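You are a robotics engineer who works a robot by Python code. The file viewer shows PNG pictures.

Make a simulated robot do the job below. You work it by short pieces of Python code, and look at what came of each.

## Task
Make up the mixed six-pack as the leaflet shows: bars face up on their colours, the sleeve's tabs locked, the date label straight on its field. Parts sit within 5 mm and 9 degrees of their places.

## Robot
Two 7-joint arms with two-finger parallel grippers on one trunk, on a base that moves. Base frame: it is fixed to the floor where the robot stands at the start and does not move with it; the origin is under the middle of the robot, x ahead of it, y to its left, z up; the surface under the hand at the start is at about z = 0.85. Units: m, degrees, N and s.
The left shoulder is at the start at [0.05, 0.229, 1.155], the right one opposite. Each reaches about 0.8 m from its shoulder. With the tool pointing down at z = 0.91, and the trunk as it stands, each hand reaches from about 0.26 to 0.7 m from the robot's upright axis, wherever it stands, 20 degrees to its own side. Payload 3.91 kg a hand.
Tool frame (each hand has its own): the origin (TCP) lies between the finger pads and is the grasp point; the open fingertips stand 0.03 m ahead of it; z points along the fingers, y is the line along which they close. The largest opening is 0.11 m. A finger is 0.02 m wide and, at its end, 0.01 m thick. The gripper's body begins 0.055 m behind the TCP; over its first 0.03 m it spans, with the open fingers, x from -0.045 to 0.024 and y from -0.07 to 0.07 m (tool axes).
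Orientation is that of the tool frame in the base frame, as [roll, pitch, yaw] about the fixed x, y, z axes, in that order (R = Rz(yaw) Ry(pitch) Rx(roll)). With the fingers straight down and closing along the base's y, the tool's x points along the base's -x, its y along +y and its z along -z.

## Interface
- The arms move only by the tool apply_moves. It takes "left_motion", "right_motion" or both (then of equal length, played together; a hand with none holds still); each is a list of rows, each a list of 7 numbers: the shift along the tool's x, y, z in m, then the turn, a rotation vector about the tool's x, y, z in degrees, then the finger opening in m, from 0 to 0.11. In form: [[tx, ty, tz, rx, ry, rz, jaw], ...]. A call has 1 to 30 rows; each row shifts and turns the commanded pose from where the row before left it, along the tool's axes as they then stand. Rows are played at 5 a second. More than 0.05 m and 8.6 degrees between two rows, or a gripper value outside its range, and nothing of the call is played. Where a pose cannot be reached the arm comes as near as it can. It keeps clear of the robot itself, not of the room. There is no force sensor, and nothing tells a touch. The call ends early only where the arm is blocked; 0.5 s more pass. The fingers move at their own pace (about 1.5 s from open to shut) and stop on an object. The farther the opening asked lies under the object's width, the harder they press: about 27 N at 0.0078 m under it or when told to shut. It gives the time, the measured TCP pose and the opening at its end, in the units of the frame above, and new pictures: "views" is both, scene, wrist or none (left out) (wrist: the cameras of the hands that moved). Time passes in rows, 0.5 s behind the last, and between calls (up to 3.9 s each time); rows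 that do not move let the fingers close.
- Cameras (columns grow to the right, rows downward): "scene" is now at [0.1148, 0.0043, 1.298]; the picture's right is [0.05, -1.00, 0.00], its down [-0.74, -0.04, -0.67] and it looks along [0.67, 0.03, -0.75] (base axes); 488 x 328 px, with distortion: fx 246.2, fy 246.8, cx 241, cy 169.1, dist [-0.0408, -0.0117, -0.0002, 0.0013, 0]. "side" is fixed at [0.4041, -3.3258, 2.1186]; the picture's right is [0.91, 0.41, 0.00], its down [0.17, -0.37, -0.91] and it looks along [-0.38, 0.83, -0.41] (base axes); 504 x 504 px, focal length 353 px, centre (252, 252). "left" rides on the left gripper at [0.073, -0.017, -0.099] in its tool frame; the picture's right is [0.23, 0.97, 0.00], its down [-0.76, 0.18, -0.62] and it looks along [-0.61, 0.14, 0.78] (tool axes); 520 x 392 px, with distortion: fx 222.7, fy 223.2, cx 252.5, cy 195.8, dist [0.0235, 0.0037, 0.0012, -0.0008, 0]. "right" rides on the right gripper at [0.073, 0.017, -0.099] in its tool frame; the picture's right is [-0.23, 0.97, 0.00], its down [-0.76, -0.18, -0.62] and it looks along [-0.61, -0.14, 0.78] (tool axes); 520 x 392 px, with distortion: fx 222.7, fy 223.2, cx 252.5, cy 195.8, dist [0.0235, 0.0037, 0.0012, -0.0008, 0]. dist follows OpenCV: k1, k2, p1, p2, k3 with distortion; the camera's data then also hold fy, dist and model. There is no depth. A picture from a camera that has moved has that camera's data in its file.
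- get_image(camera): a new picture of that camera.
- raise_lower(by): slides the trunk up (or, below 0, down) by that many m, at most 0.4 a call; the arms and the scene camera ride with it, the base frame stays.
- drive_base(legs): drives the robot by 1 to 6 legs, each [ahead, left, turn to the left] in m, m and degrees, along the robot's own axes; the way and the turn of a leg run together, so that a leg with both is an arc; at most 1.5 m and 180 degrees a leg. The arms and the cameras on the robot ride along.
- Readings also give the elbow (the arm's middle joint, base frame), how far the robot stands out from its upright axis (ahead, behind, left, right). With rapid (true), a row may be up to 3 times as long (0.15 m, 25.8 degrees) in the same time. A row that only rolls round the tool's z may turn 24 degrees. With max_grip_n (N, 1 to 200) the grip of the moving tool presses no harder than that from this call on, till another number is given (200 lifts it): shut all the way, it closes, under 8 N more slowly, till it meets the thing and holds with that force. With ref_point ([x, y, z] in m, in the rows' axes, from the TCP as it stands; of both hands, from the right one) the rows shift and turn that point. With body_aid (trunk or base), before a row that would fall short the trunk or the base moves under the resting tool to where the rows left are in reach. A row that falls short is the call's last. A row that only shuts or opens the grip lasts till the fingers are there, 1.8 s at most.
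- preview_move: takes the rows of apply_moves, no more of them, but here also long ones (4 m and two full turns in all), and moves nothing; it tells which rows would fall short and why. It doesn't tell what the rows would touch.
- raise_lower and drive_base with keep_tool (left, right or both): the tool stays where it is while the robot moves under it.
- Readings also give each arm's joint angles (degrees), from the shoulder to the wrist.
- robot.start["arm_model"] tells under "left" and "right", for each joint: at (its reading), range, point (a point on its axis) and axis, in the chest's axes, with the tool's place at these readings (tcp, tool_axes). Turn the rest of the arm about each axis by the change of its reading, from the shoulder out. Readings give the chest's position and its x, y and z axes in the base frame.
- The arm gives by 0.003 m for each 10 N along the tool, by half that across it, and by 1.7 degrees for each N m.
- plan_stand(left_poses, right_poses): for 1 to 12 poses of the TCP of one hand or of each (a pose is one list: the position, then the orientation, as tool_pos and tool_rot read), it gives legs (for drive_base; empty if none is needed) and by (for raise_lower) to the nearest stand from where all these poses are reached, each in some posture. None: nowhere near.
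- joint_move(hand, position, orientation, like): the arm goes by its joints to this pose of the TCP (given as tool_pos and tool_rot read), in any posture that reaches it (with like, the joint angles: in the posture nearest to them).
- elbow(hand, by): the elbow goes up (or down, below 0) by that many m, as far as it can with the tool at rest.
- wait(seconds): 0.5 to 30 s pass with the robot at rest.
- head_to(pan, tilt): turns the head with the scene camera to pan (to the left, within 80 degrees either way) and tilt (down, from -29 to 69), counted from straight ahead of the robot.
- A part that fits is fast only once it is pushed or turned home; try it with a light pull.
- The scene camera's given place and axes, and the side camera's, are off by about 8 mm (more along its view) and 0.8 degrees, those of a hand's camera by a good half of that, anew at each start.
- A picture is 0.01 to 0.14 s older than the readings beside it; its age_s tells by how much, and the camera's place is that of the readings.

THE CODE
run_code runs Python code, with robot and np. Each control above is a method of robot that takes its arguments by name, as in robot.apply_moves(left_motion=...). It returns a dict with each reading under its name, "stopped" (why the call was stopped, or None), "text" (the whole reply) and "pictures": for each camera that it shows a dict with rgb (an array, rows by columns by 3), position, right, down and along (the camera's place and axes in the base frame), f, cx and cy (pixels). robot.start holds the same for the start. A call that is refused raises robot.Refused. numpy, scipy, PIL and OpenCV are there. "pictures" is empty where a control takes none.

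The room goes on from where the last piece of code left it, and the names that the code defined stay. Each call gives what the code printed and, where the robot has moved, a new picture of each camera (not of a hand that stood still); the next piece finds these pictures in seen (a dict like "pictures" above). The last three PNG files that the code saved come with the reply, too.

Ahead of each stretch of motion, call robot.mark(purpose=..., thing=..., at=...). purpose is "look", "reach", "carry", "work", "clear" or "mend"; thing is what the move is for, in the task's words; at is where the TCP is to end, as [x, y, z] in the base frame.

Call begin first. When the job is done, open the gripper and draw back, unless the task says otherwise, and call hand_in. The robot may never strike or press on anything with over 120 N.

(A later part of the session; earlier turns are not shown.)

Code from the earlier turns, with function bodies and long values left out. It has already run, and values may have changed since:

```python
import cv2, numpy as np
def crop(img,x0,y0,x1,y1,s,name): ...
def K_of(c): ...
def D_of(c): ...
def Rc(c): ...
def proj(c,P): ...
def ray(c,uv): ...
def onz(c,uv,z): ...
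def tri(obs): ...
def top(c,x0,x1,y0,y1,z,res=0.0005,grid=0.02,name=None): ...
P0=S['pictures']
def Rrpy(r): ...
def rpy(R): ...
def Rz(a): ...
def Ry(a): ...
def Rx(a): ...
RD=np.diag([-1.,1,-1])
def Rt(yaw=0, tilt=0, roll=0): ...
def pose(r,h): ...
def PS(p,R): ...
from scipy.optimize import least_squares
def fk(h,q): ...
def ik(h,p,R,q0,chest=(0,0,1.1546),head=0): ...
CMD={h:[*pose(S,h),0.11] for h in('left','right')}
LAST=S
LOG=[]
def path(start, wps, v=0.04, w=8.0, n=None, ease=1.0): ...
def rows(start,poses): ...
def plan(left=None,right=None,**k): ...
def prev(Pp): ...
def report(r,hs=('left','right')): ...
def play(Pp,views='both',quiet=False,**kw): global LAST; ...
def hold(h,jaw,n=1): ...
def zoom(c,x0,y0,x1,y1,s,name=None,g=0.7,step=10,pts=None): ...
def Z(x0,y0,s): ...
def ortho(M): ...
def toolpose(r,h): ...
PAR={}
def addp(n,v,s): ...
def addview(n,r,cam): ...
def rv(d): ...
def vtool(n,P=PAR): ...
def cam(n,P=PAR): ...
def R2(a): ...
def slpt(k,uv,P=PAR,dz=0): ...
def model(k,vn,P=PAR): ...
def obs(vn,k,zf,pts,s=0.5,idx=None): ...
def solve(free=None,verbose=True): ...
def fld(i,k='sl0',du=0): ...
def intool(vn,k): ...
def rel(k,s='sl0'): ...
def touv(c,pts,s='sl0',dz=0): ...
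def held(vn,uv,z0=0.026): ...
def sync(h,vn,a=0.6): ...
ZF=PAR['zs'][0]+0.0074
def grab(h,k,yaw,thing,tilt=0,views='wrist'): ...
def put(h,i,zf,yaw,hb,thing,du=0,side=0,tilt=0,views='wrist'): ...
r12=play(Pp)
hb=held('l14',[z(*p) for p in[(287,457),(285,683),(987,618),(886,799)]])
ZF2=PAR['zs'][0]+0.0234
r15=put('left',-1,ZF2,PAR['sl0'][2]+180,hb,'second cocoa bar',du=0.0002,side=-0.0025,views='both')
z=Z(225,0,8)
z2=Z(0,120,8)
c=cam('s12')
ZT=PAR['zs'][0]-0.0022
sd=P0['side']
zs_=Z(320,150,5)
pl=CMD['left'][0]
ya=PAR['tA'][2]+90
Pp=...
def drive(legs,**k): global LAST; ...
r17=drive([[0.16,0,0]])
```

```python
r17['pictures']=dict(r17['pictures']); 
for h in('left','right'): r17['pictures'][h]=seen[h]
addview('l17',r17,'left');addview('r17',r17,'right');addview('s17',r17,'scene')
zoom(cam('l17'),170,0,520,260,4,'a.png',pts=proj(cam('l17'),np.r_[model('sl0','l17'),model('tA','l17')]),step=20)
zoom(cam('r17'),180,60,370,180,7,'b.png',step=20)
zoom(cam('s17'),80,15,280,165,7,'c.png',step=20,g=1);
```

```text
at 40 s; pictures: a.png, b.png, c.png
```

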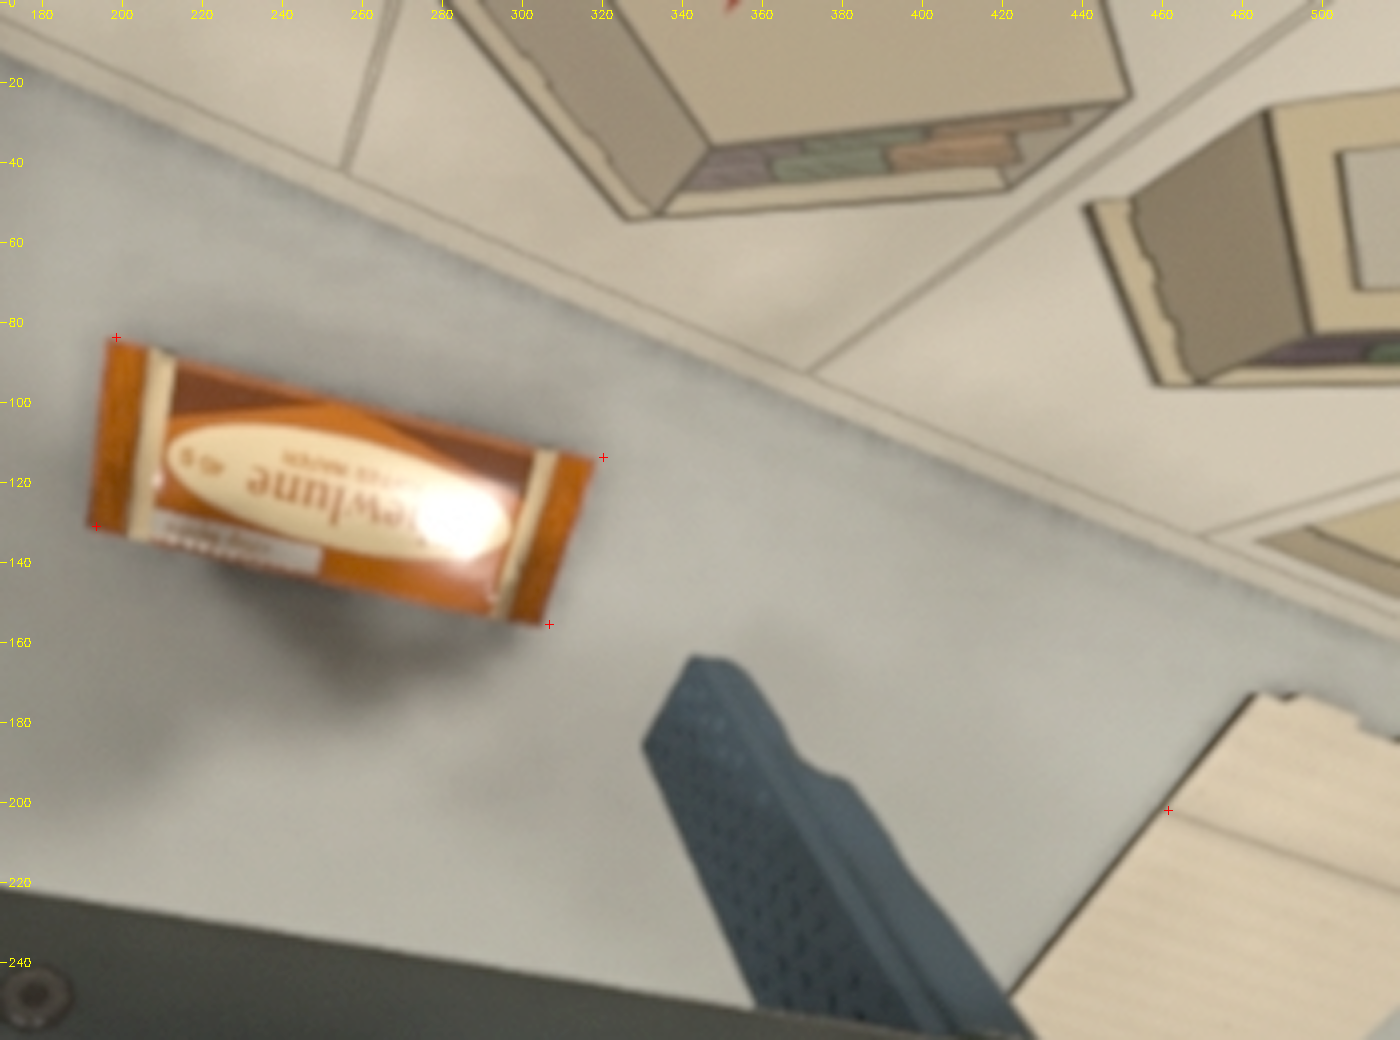

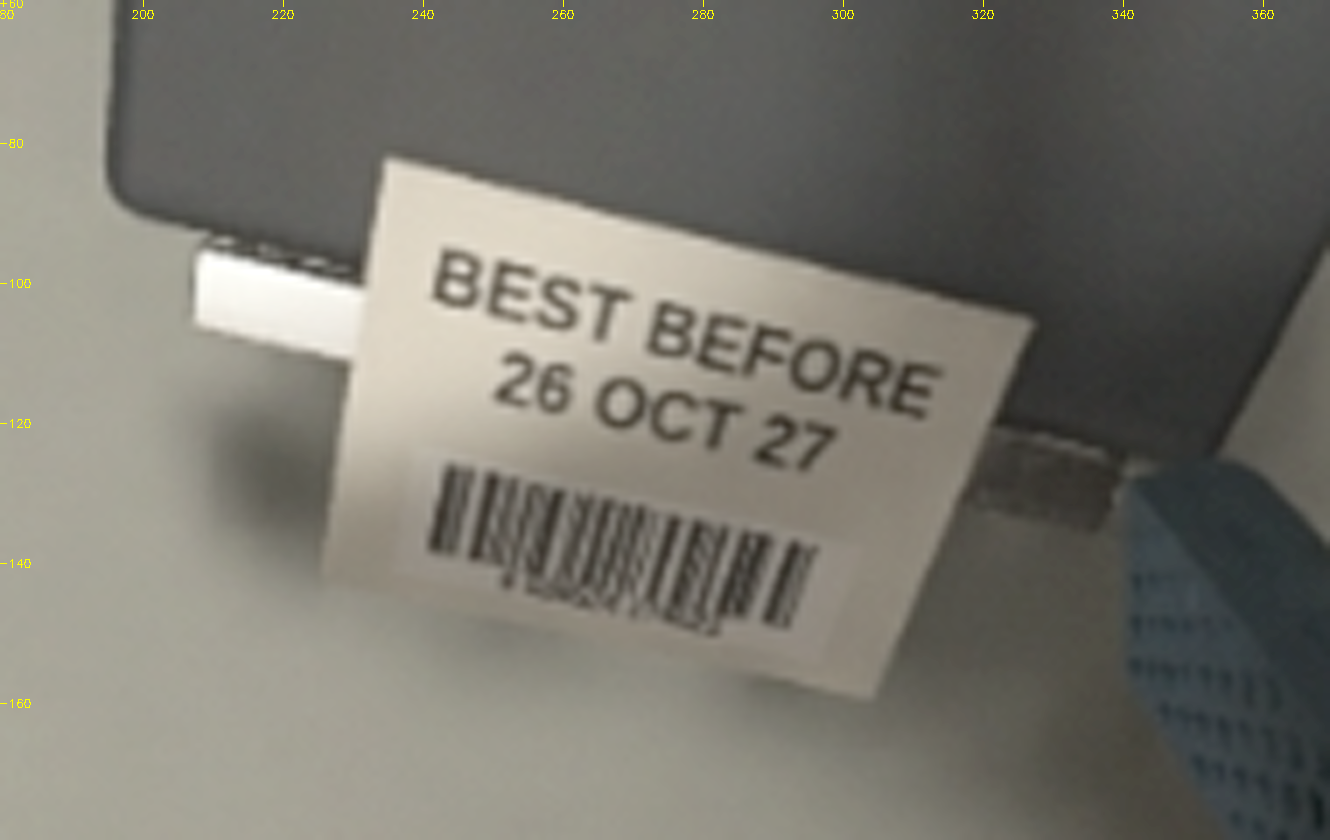

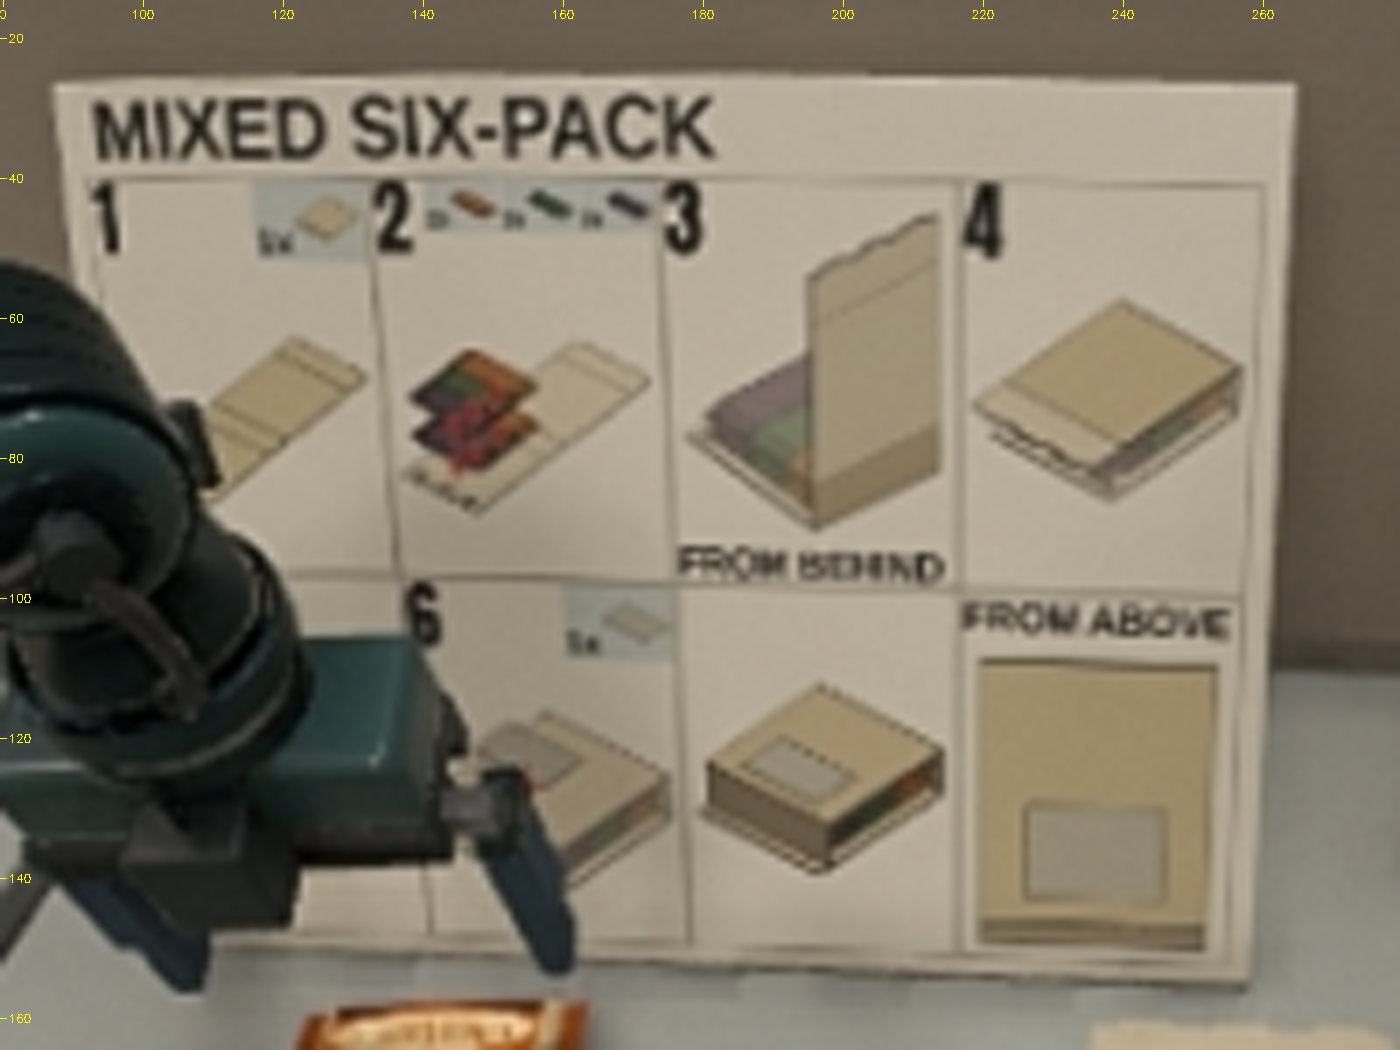

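```python
z=Z(170,0,4); obs('l17','tA',z,[(109,337),(87,525),(598,458),(544,627)]); obs('l17','sl0',z,[(1166,808)],idx=[19],s=0.7)
solve(free=['tA','v_l17'])
sync('left','l17',1.0); sync('right','r17',1.0)
ZB=PAR['zs'][0]+PAR['bg'][2]
Rl=Rt(PAR['tA'][2]+90,-15); gl=np.r_[PAR['tA'][:2],ZB]-Rl@[0,0,0.0262]
Rr=Rt(PAR['tB'][2]-270,-15); gr=np.r_[PAR['tB'][:2],ZB]-Rr@[0,0,0.0262]
Pp=plan(left=[(gl+[-0.003,0,0.022],Rl,0.11,0.022),(gl,Rl,0.11,0.012)],right=[([0.74,-0.175,0.985],Rt(-144,-9),0.11),(gr-Rr@[0,0,0.045],Rr,0.11,0.03)])
prev(Pp)
robot.mark(purpose='reach',thing='toffee bars',at=list(map(float,gl)))
r18=play(Pp)
addview('l18',r18,'left');addview('r18',r18,'right')
zoom(cam('l18'),100,0,420,250,4,'a.png',pts=proj(cam('l18'),np.r_[model('tA','l18')]),step=20)
zoom(cam('r18'),100,0,420,250,4,'b.png',pts=proj(cam('r18'),np.r_[model('tB','r18')]),step=20);
```

```text
chi2 9.207095849344768 n 26
tA [ 0.6764  0.2786 96.5902] +- [0.0004 0.0004 0.2103]
left off mm [ 0.6 -1.1 -1.1] [-0.03  0.07 -0.08]
right off mm [ 0.5  0.3 -0.1] [-0.01  0.   -0.01]
{'left': 8, 'right': 8}
every row is in reach
t 41.9 stopped None chest [0.1585, -0.0003, 1.1568]
left [0.6703 0.2775 0.8813] err mm [ 0.6 -0.3 -0.9] deg [ 0.03 -0.3   0.11] w 0.11 q [89.8, 53.6, -106.2, 99.2, -106.2, 65.0, 57.6] elb [0.4044, 0.4658, 1.1502]
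right [ 0.8159 -0.1394  0.9264] err mm [ 2.2 -0.8  0.8] deg [ 0.09  0.2  -0.16] w 0.1096 q [82.9, 17.0, -83.7, 47.2, -95.6, 73.9, -9.2] elb [0.5069, -0.3021, 1.1237]
at 42 s; pictures: scene, right, left, side, a.png, b.png
```

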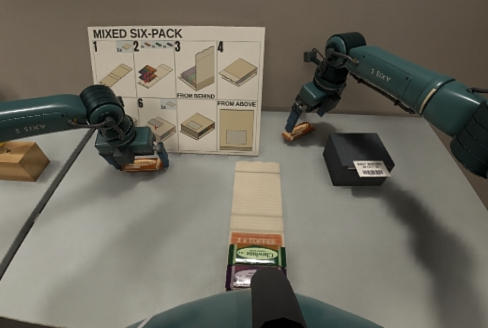

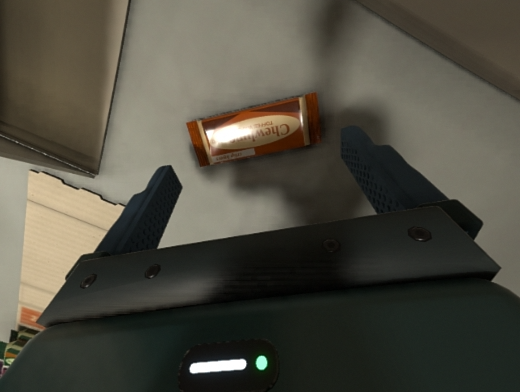

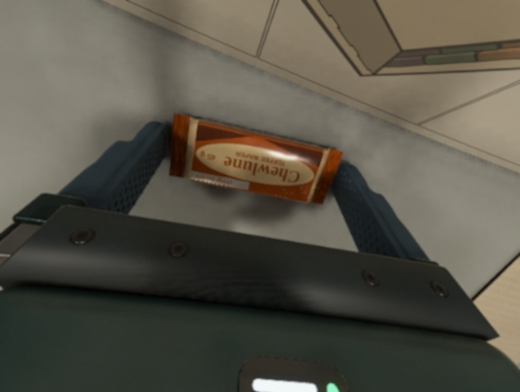

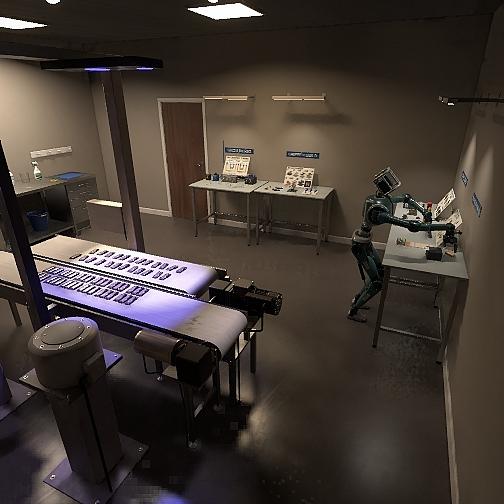

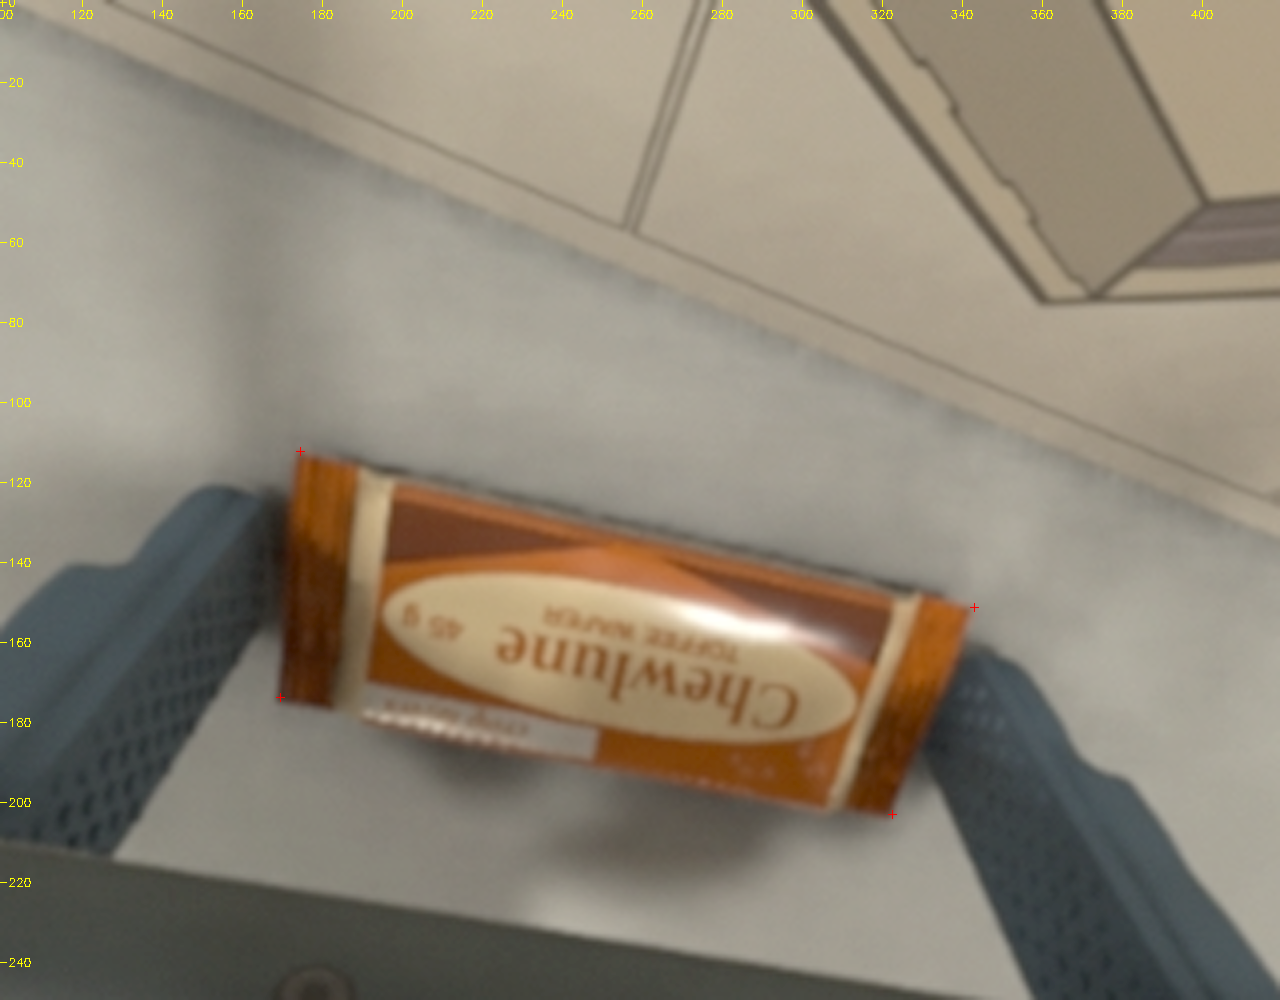

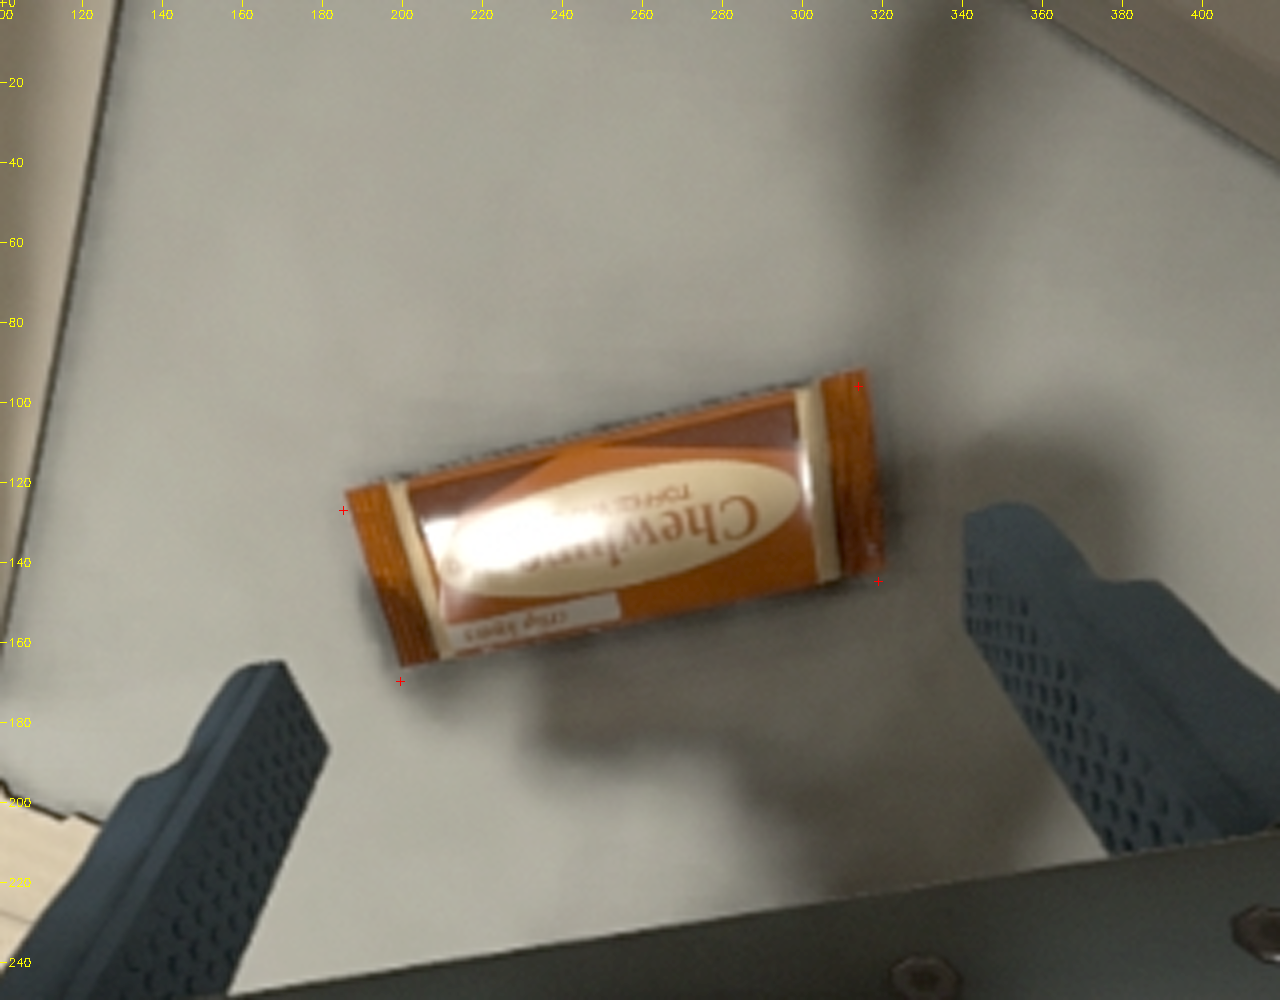

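```python
z=Z(100,0,4); obs('r18','tB',z,[(344,492),(402,667),(865,369),(886,568)],s=0.3); obs('l18','tA',z,[(299,453),(278,702),(971,606),(893,816)])
solve(free=['tB','v_r18','tA','v_l18','v_l17'])
sync('right','r18',0.6)
Rr=Rt(PAR['tB'][2]-270,-15); gr=np.r_[PAR['tB'][:2],ZB]-Rr@[0,0,0.0262]
robot.mark(purpose='reach',thing='toffee bars',at=list(map(float,gr)))
play(plan(right=[(gr+[-0.002,-0.002,0.02],Rr,0.11,0.022),(gr,Rr,0.11,0.012)]),views='none')
r19=play({**hold('left',0.0),**hold('right',0.0)},views='wrist',max_grip_n=10)
assert 0.101<r19['left_width']<0.105 and 0.101<r19['right_width']<0.105
ys=PAR['sl0'][2]; R=Rt(ys+180,-15); t=np.r_[fld(1,du=0.004),ZF+0.036]-R@[0,0,0.0262]; pl=CMD['left'][0]
Pp=plan(left=[(pl+[-0.008,-0.004,0.028],Rl,0,0.02),((pl+t)/2+[0.02,0,0.04],Rt(183,-15),0),(t,R,0)])
prev(Pp)
robot.mark(purpose='carry',thing='toffee bar',at=list(map(float,t)))
r20=play(Pp)
addview('l20',r20,'left')
zoom(cam('l20'),100,0,420,250,4,'a.png',pts=proj(cam('l20'),np.r_[model('sl0','l20'),model('H2','l20')]),step=20)
zoom(cam('r18'),10,150,140,260,8,'b.png',pts=proj(cam('r18'),np.r_[model('sl0','r18')]),step=20);
```

```text
res l0 tB [3, 2, 1, 0] [[1.0, 0.6], [-0.1, 1.0], [0.1, 0.3], [0.5, 0.8]]
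chi2 32.00910011947524 n 58
tA [ 0.6763  0.2786 96.7388] +- [0.0003 0.0003 0.1385]
tB [  0.8301  -0.1272 128.3908] +- [0.0005 0.0004 0.142 ]
right off mm [ 0.7 -1.7  0.8] [-0.07  0.23 -0.12]
t 43.2 stopped None chest [0.1585, -0.0002, 1.1568]
right [ 0.8249 -0.1318  0.8818] err mm [ 0.1 -0.4 -0.4] deg [-0.16 -0.26  0.13] w 0.1096 q [79.1, 12.3, -84.2, 38.6, -96.2, 69.1, -13.2] elb [0.5106, -0.2771, 1.1008]
t 44.5 stopped None chest [0.1585, -0.0002, 1.1568]
left [0.6704 0.2775 0.8816] err mm [ 0.7 -0.3 -0.6] deg [-0.06 -0.31  0.08] w 0.1033 q [89.8, 53.6, -106.2, 99.3, -106.2, 65.0, 57.6] elb [0.4044, 0.4658, 1.1502]
right [ 0.8248 -0.1317  0.8818] err mm [-0.  -0.3 -0.4] deg [-0.16 -0.26  0.13] w 0.1028 q [79.1, 12.3, -84.2, 38.6, -96.2, 69.1, -13.1] elb [0.5106, -0.2771, 1.1008]
{'left': 12}
every row is in reach
t 47.9 stopped None chest [0.1571, -0.0003, 1.1562]
left [ 0.4895 -0.0108  0.9225] err mm [ 1.7 -0.2  2.2] deg [-0.1  -0.2   0.06] w 0.1033 q [92.5, 12.2, -102.1, 120.7, -108.3, 83.9, 110.8] elb [0.5165, 0.2724, 1.1667]
at 48 s; pictures: scene, right, left, side, a.png, b.png
```

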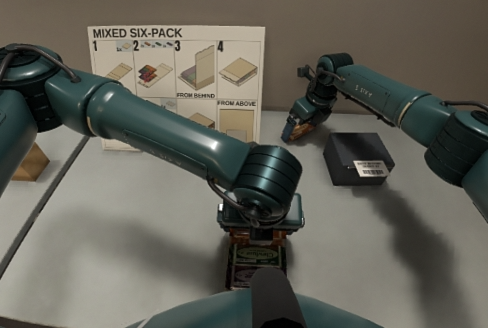

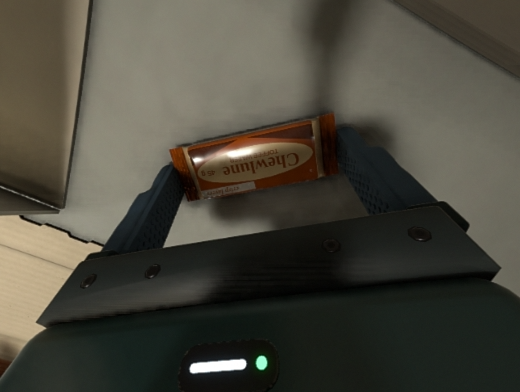

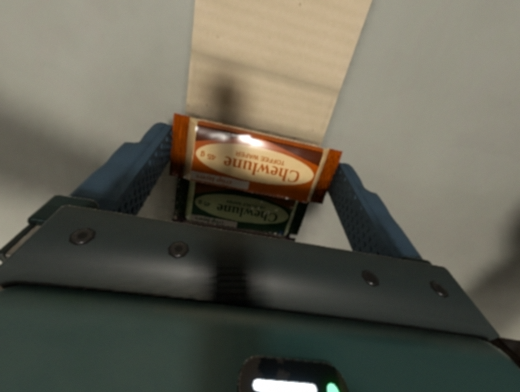

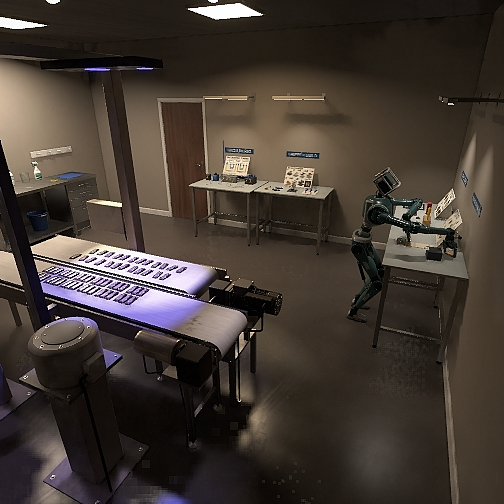

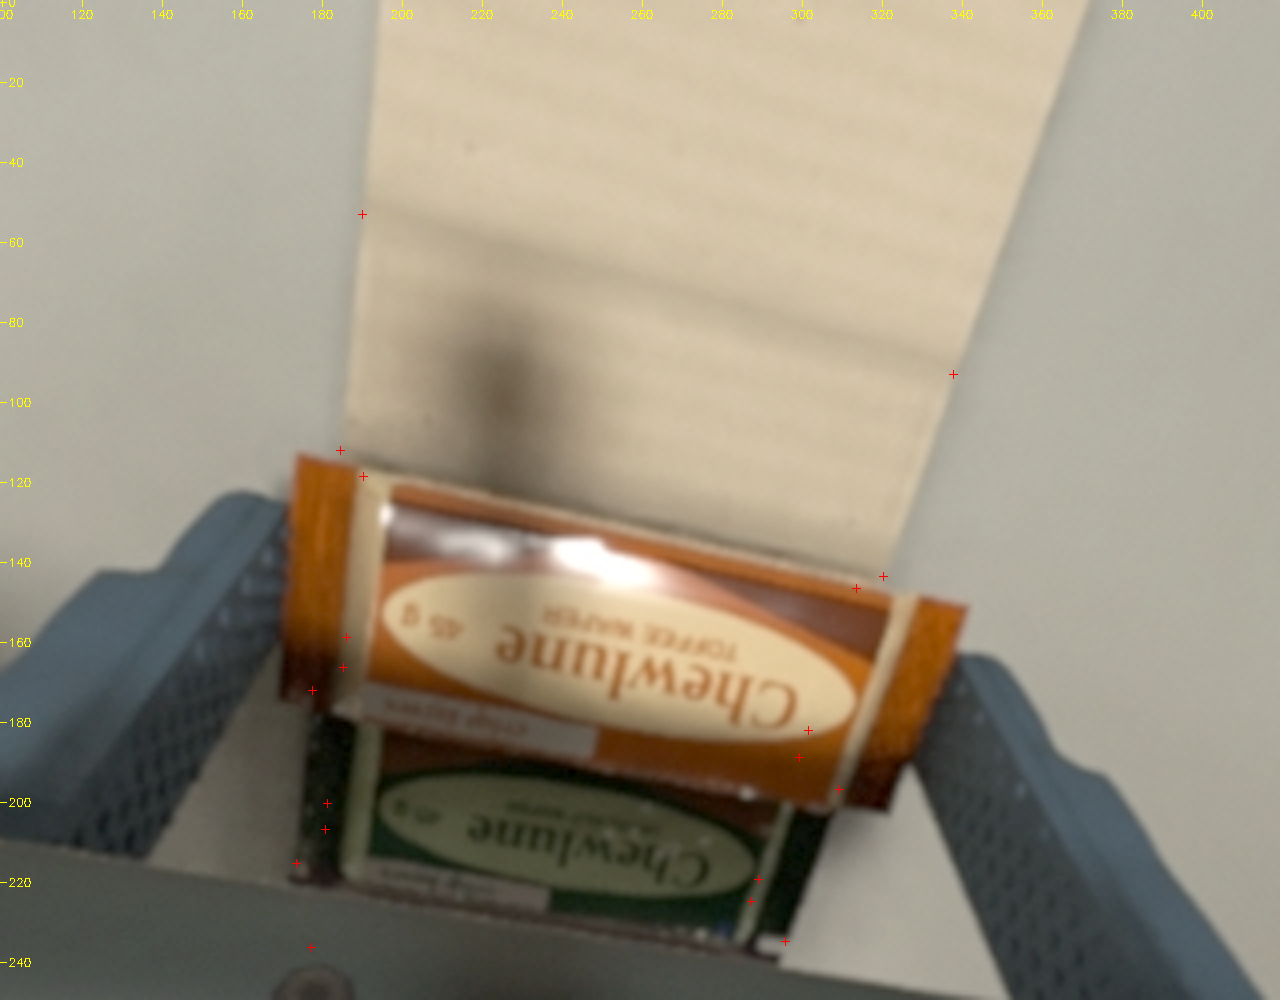

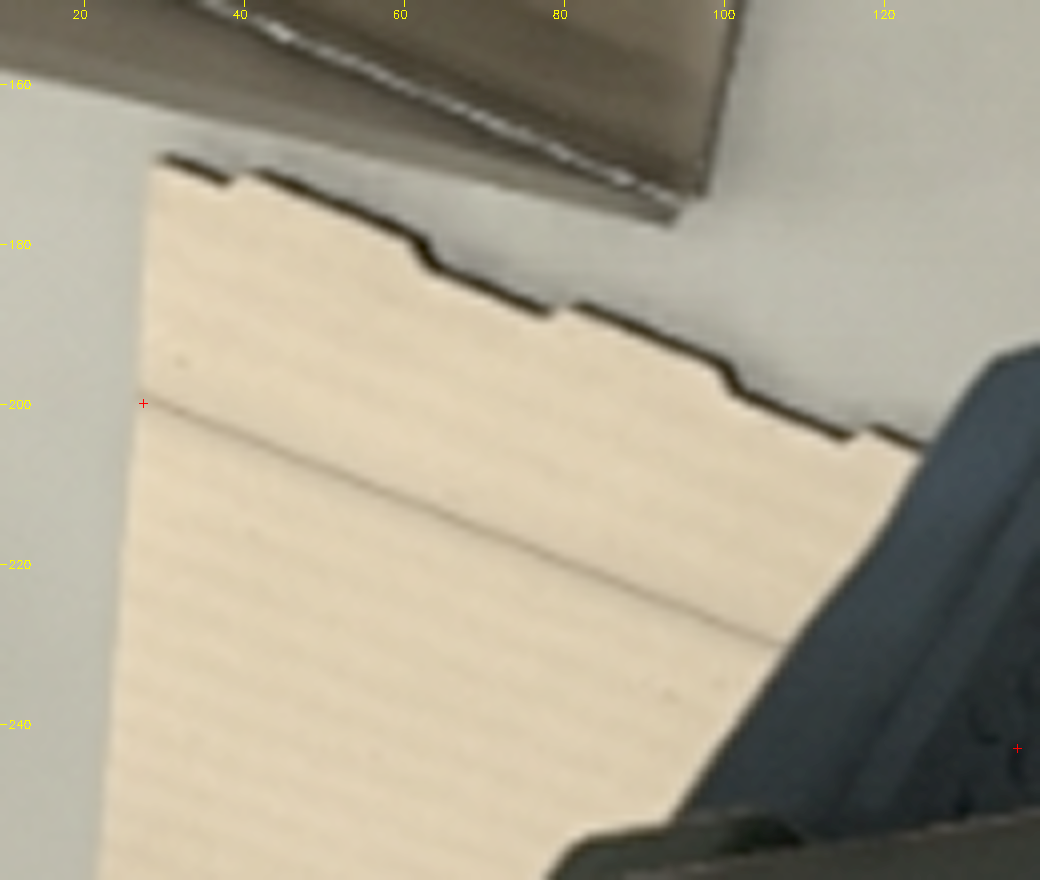

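```python
def held(vn,uv,z0=0.026,tilt=0):
    c=cam(vn); p,R=vtool(vn); L,W,_=PAR['bg']; T=Rt(0,tilt).T@RD
    def m(x): return p+(np.array([[a*W,b*L,0] for a in(-1,1) for b in(-1,1)])@Rz(x[3]).T@T.T+x[:3])@R.T
    x0=np.array([0,0,z0,0.]); uv=np.array(uv); idx=[np.argmin(np.linalg.norm(proj(c,m(x0))-u,axis=1)) for u in uv]
    s=least_squares(lambda x:(proj(c,m(x))[idx]-uv).ravel(),x0); print('held',s.x,s.fun.round(1)); return s.x
z=Z(100,0,4)
hb=held('l20',[z(*p) for p in[(298,453),(278,701),(970,605),(890,814)]],tilt=-15)
obs('l20','H2',z,[(296,864),(786,937)],s=0.8)
solve(free=['v_l20'])
sync('left','l20',0.6)
R=Rt(PAR['sl0'][2]+180,-15); t=np.r_[fld(1,du=0.0002),PAR['zs'][0]+0.0082]-R@hb[:3]; print(t,CMD['left'][0])
robot.mark(purpose='carry',thing='toffee bar',at=list(map(float,t)))
play(plan(left=[(t+[0.0032,0,0.02],R,0,0.012),(t+[0.0025,0,0.005],R,0,0.009),(t,R,0,0.004)]),views='none')
r21=play(hold('left',0.11))
addview('l21',r21,'left')
zoom(cam('l21'),100,0,420,250,4,'a.png',pts=proj(cam('l21'),np.r_[model('sl0','l21'),model('H2','l21')]),step=20);
```

```text
held [-0.0006  0.      0.0252 -0.135 ] [-0.3  0.4  0.1 -0.5  0.2  0.3  0.  -0.2]
chi2 1.705133192851295 n 4
left off mm [ 1.3 -0.3  1.8] [-0.11 -0.15  0.08]
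[ 0.4849 -0.0106  0.8843] [ 0.4886 -0.0108  0.9213]
t 49.5 stopped None chest [0.157, -0.0002, 1.1563]
left [ 0.4878 -0.0103  0.8853] err mm [2.9 0.3 1. ] deg [-0.1  -0.5  -0.04] w 0.1033 q [88.5, 11.3, -106.2, 119.5, -114.3, 81.9, 112.3] elb [0.5168, 0.2712, 1.1432]
t 50.7 stopped None chest [0.157, -0.0004, 1.1562]
left [ 0.4858 -0.0102  0.8843] err mm [ 0.9  0.4 -0. ] deg [ 0.    0.   -0.01] w 0.1099 q [88.4, 11.2, -106.2, 119.3, -113.9, 81.8, 112.1] elb [0.5153, 0.2691, 1.1448]
at 51 s; pictures: scene, left, side, a.png
```

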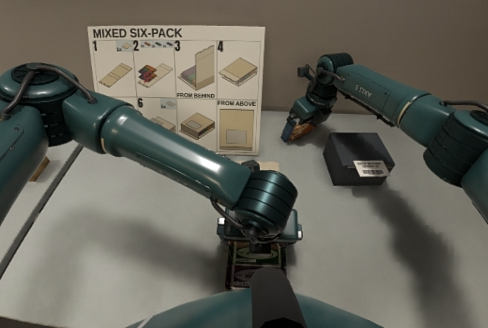

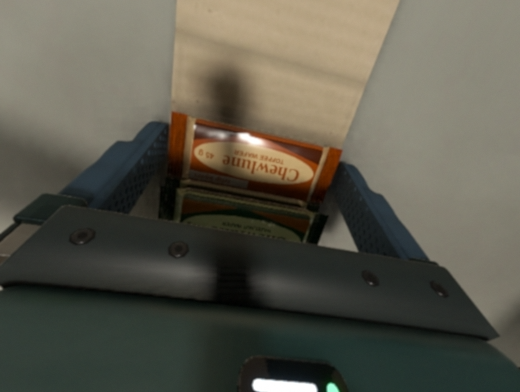

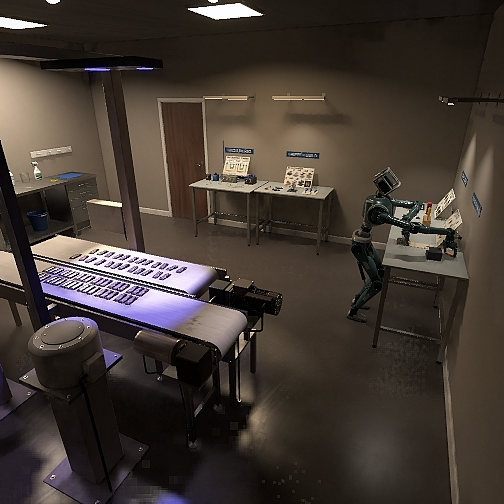

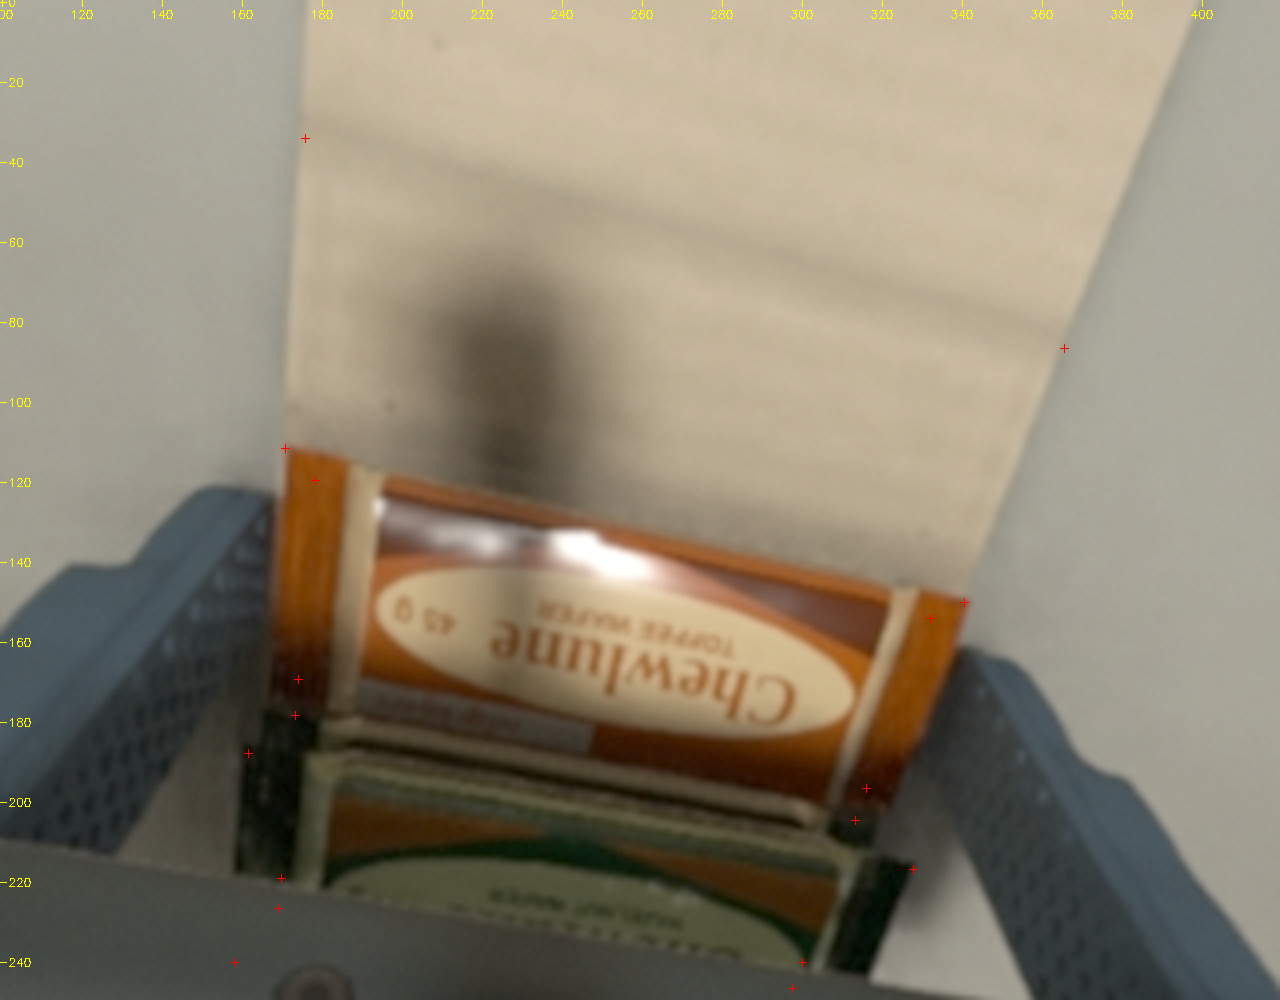

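```python
z=Z(100,0,4); addp('T1',[*fld(1),90,0.0025],[.01,.01,10,.001]); obs('l21','T1',z,[(286,444),(266,706),(968,602),(890,812)]); obs('l21','H2',z,[(245,751),(912,866)])
solve(free=['T1','v_l21']); print(rel('T1'))
ys=PAR['sl0'][2]; R=Rt(ys-180,-15); t=np.r_[fld(1,du=0.003),ZF2+0.022]-R@[0,0,0.0262]; pl=CMD['left'][0]; pr=CMD['right'][0]
Pp=plan(left=[(pl+[0,0,0.04],Rt(180,-15),0.11,0.02),([0.50,0.10,0.96],Rt(170,-10),0.09),([0.52,0.22,0.98],Rt(155,-5),0.06),([0.52,0.23,0.98],Rt(150,-5),0.06,0.004)],
        right=[(pr+[-0.004,-0.002,0.03],Rr,0,0.018),([0.75,-0.10,0.955],Rt(-155,-15),0),([0.62,-0.04,0.955],Rt(-172,-15),0),(t,R,0)])
for a,b in zip(Pp['left'],Pp['right']): print(a[0].round(3),b[0].round(3))
prev(Pp)
```

```text
res l21 T1 [2, 3, 0, 1] [[-0.6, 1.5], [0.4, -1.8], [0.4, -0.0], [-0.3, 0.1]]
chi2 30.893635590776753 n 12
T1 [ 0.4925 -0.0103 90.1998  0.0044] +- [0.0003 0.0003 0.1806 0.0005]
(array([40.3,  0.4]), np.float64(0.3))
[ 0.485 -0.011  0.894] [ 0.824 -0.133  0.89 ]
[ 0.485 -0.011  0.912] [ 0.822 -0.133  0.907]
[ 0.485 -0.01   0.927] [ 0.811 -0.129  0.926]
[0.488 0.013 0.94 ] [ 0.777 -0.113  0.948]
[0.494 0.054 0.95 ] [ 0.743 -0.097  0.955]
[0.499 0.096 0.959] [ 0.711 -0.08   0.955]
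[0.506 0.134 0.967] [ 0.677 -0.063  0.955]
[0.513 0.177 0.974] [ 0.643 -0.048  0.955]
[0.519 0.21  0.979] [ 0.609 -0.037  0.955]
[0.52  0.222 0.98 ] [ 0.575 -0.027  0.95 ]
[0.52  0.227 0.98 ] [ 0.54  -0.019  0.941]
[0.52 0.23 0.98] [ 0.505 -0.013  0.929]
[0.52 0.23 0.98] [ 0.487 -0.011  0.922]
{'left': 13, 'right': 13}
every row is in reach
at 51 s; pictures: scene, side
```

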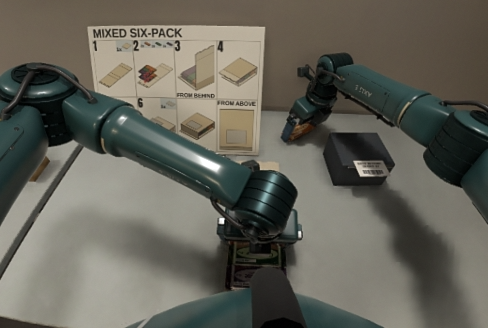

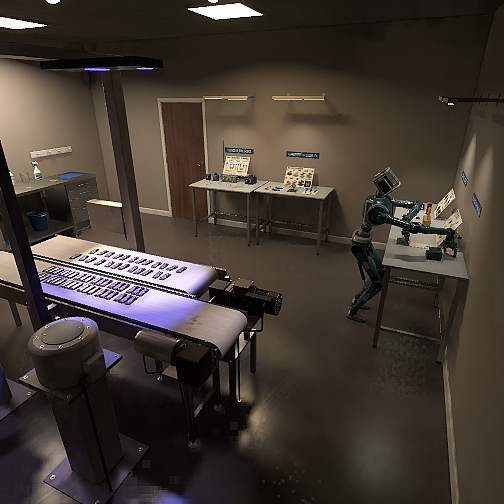

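```python
Pp=plan(left=[(pl+[0,0,0.04],Rt(180,-15),0.11,0.02),([0.50,0.10,0.96],Rt(180,-10),0.11),([0.52,0.21,0.975],Rt(180,-5),0.11,0.025)],
        right=[(pr+[-0.004,-0.002,0.03],Rr,0,0.018),([0.75,-0.10,0.955],Rt(-155,-15),0),([0.62,-0.04,0.955],Rt(-172,-15),0),(t,R,0,0.03)])
print([ (round(a[0][1],2),round(b[0][0],2)) for a,b in zip(Pp['left'],Pp['right'])])
robot.mark(purpose='carry',thing='second toffee bar',at=list(map(float,t)))
r22=play(Pp)
addview('r22',r22,'right')
zoom(cam('r22'),100,0,420,250,4,'a.png',pts=proj(cam('r22'),np.r_[model('sl0','r22'),model('H2','r22'),model('T1','r22')]),step=20);
```

```text
[(np.float64(-0.01), np.float64(0.82)), (np.float64(-0.01), np.float64(0.82)), (np.float64(-0.01), np.float64(0.81)), (np.float64(-0.0), np.float64(0.77)), (np.float64(0.02), np.float64(0.74)), (np.float64(0.06), np.float64(0.71)), (np.float64(0.09), np.float64(0.67)), (np.float64(0.12), np.float64(0.64)), (np.float64(0.14), np.float64(0.61)), (np.float64(0.16), np.float64(0.58)), (np.float64(0.17), np.float64(0.55)), (np.float64(0.19), np.float64(0.52)), (np.float64(0.2), np.float64(0.5)), (np.float64(0.21), np.float64(0.49))]
t 54.6 stopped None chest [0.1571, -0.0003, 1.156]
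left [0.5204 0.2098 0.9747] err mm [ 0.4 -0.2 -0.3] deg [-0.2  -0.2  -0.02] w 0.1101 q [100.3, 59.1, -99.7, 129.6, -91.3, 84.2, 70.4] elb [0.381, 0.4833, 1.1849]
right [ 0.4872 -0.0117  0.9225] err mm [ 0.4 -1.1  0.2] deg [ 0.   -0.3   0.29] w 0.1028 q [81.6, 17.8, -93.3, 124.4, -114.6, 94.1, 106.1] elb [0.5042, -0.3072, 1.1102]
at 55 s; pictures: scene, right, left, side, a.png
```

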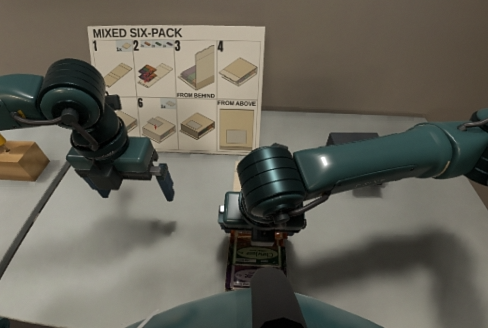

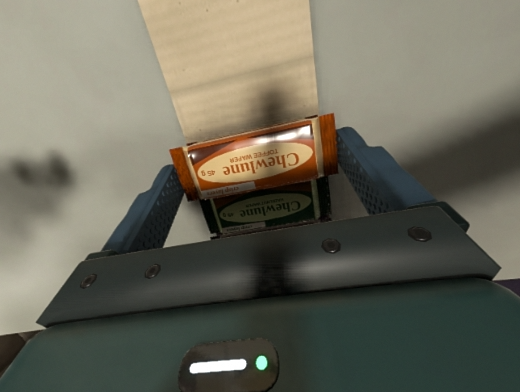

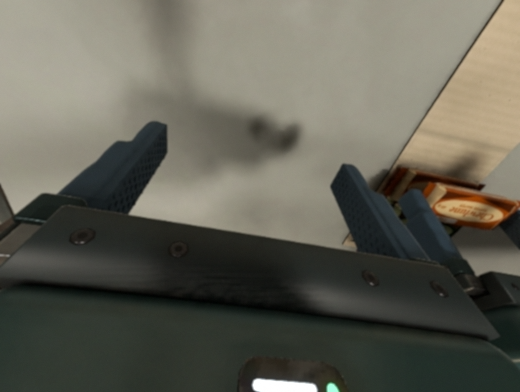

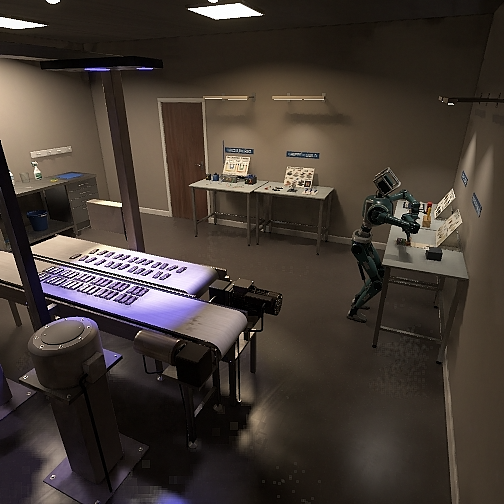

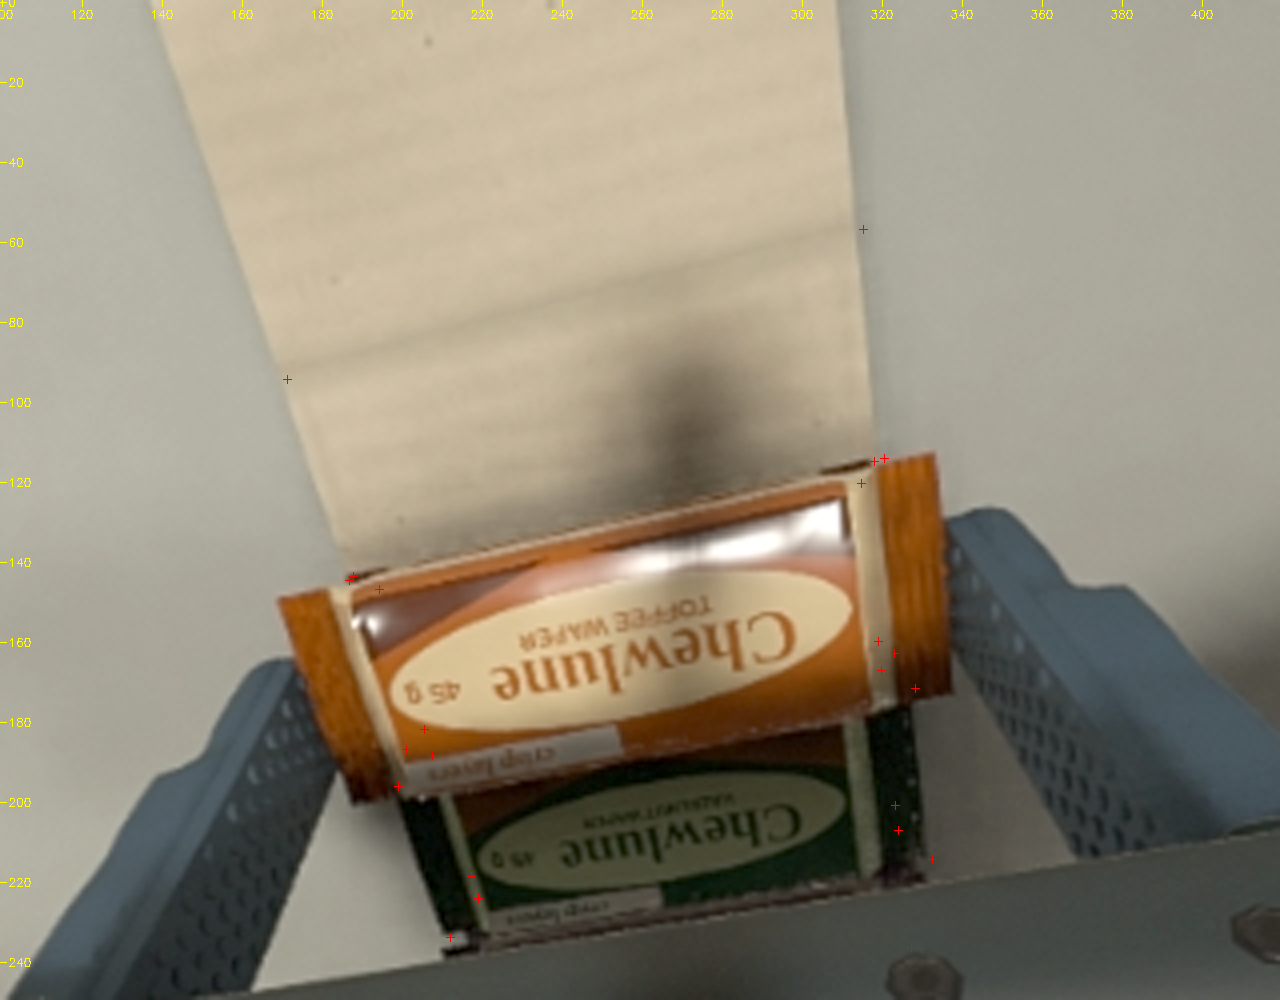

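```python
z=Z(100,0,4)
hb=held('r22',[z(*p) for p in[(277,599),(353,805),(935,452),(953,693)]],tilt=-15)
obs('r22','H2',z,[(444,937),(925,861)],s=0.8)
solve(free=['v_r22'])
sync('right','r22',0.6)
R=Rt(PAR['sl0'][2]-180,-15); t=np.r_[fld(1,du=0.0004),PAR['zs'][0]+0.0238]-R@hb[:3]; print(t,CMD['right'][0])
robot.mark(purpose='carry',thing='second toffee bar',at=list(map(float,t)))
Pp=plan(right=[(t+[0.0018,0,0.006],R,0,0.009),(t,R,0,0.004)]); Pp['right'].append(Pp['right'][-1])
play(Pp,views='none')
r23=play(hold('right',0.11))
addview('r23',r23,'right')
zoom(cam('r23'),100,0,420,250,4,'a.png',pts=proj(cam('r23'),np.r_[model('sl0','r23'),model('H2','r23'),model('T1','r23')]),step=20);
```

```text
held [ 0.0021 -0.0003  0.0261  0.0696] [-0.1  0.3 -0.1 -0.3  0.1  0.1  0.  -0.1]
chi2 3.261360575877359 n 4
right off mm [ 0.1 -2.3 -0.1] [-0.08 -0.26  0.24]
[ 0.4823 -0.0109  0.9001] [ 0.4869 -0.0121  0.9223]
t 56.0 stopped None chest [0.1571, -0.0003, 1.156]
right [ 0.4812 -0.0102  0.9009] err mm [-1.1  0.7  0.8] deg [ 0.   -0.3   0.29] w 0.1028 q [79.2, 17.1, -95.9, 124.1, -118.2, 92.9, 107.2] elb [0.5019, -0.3044, 1.0968]
t 56.6 stopped None chest [0.1571, -0.0003, 1.156]
right [ 0.4812 -0.01    0.9008] err mm [-1.1  0.9  0.7] deg [-0.1   0.1  -0.14] w 0.1098 q [79.1, 17.1, -95.7, 123.8, -117.8, 93.0, 107.3] elb [0.5044, -0.2983, 1.0961]
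at 57 s; pictures: scene, right, side, a.png
```

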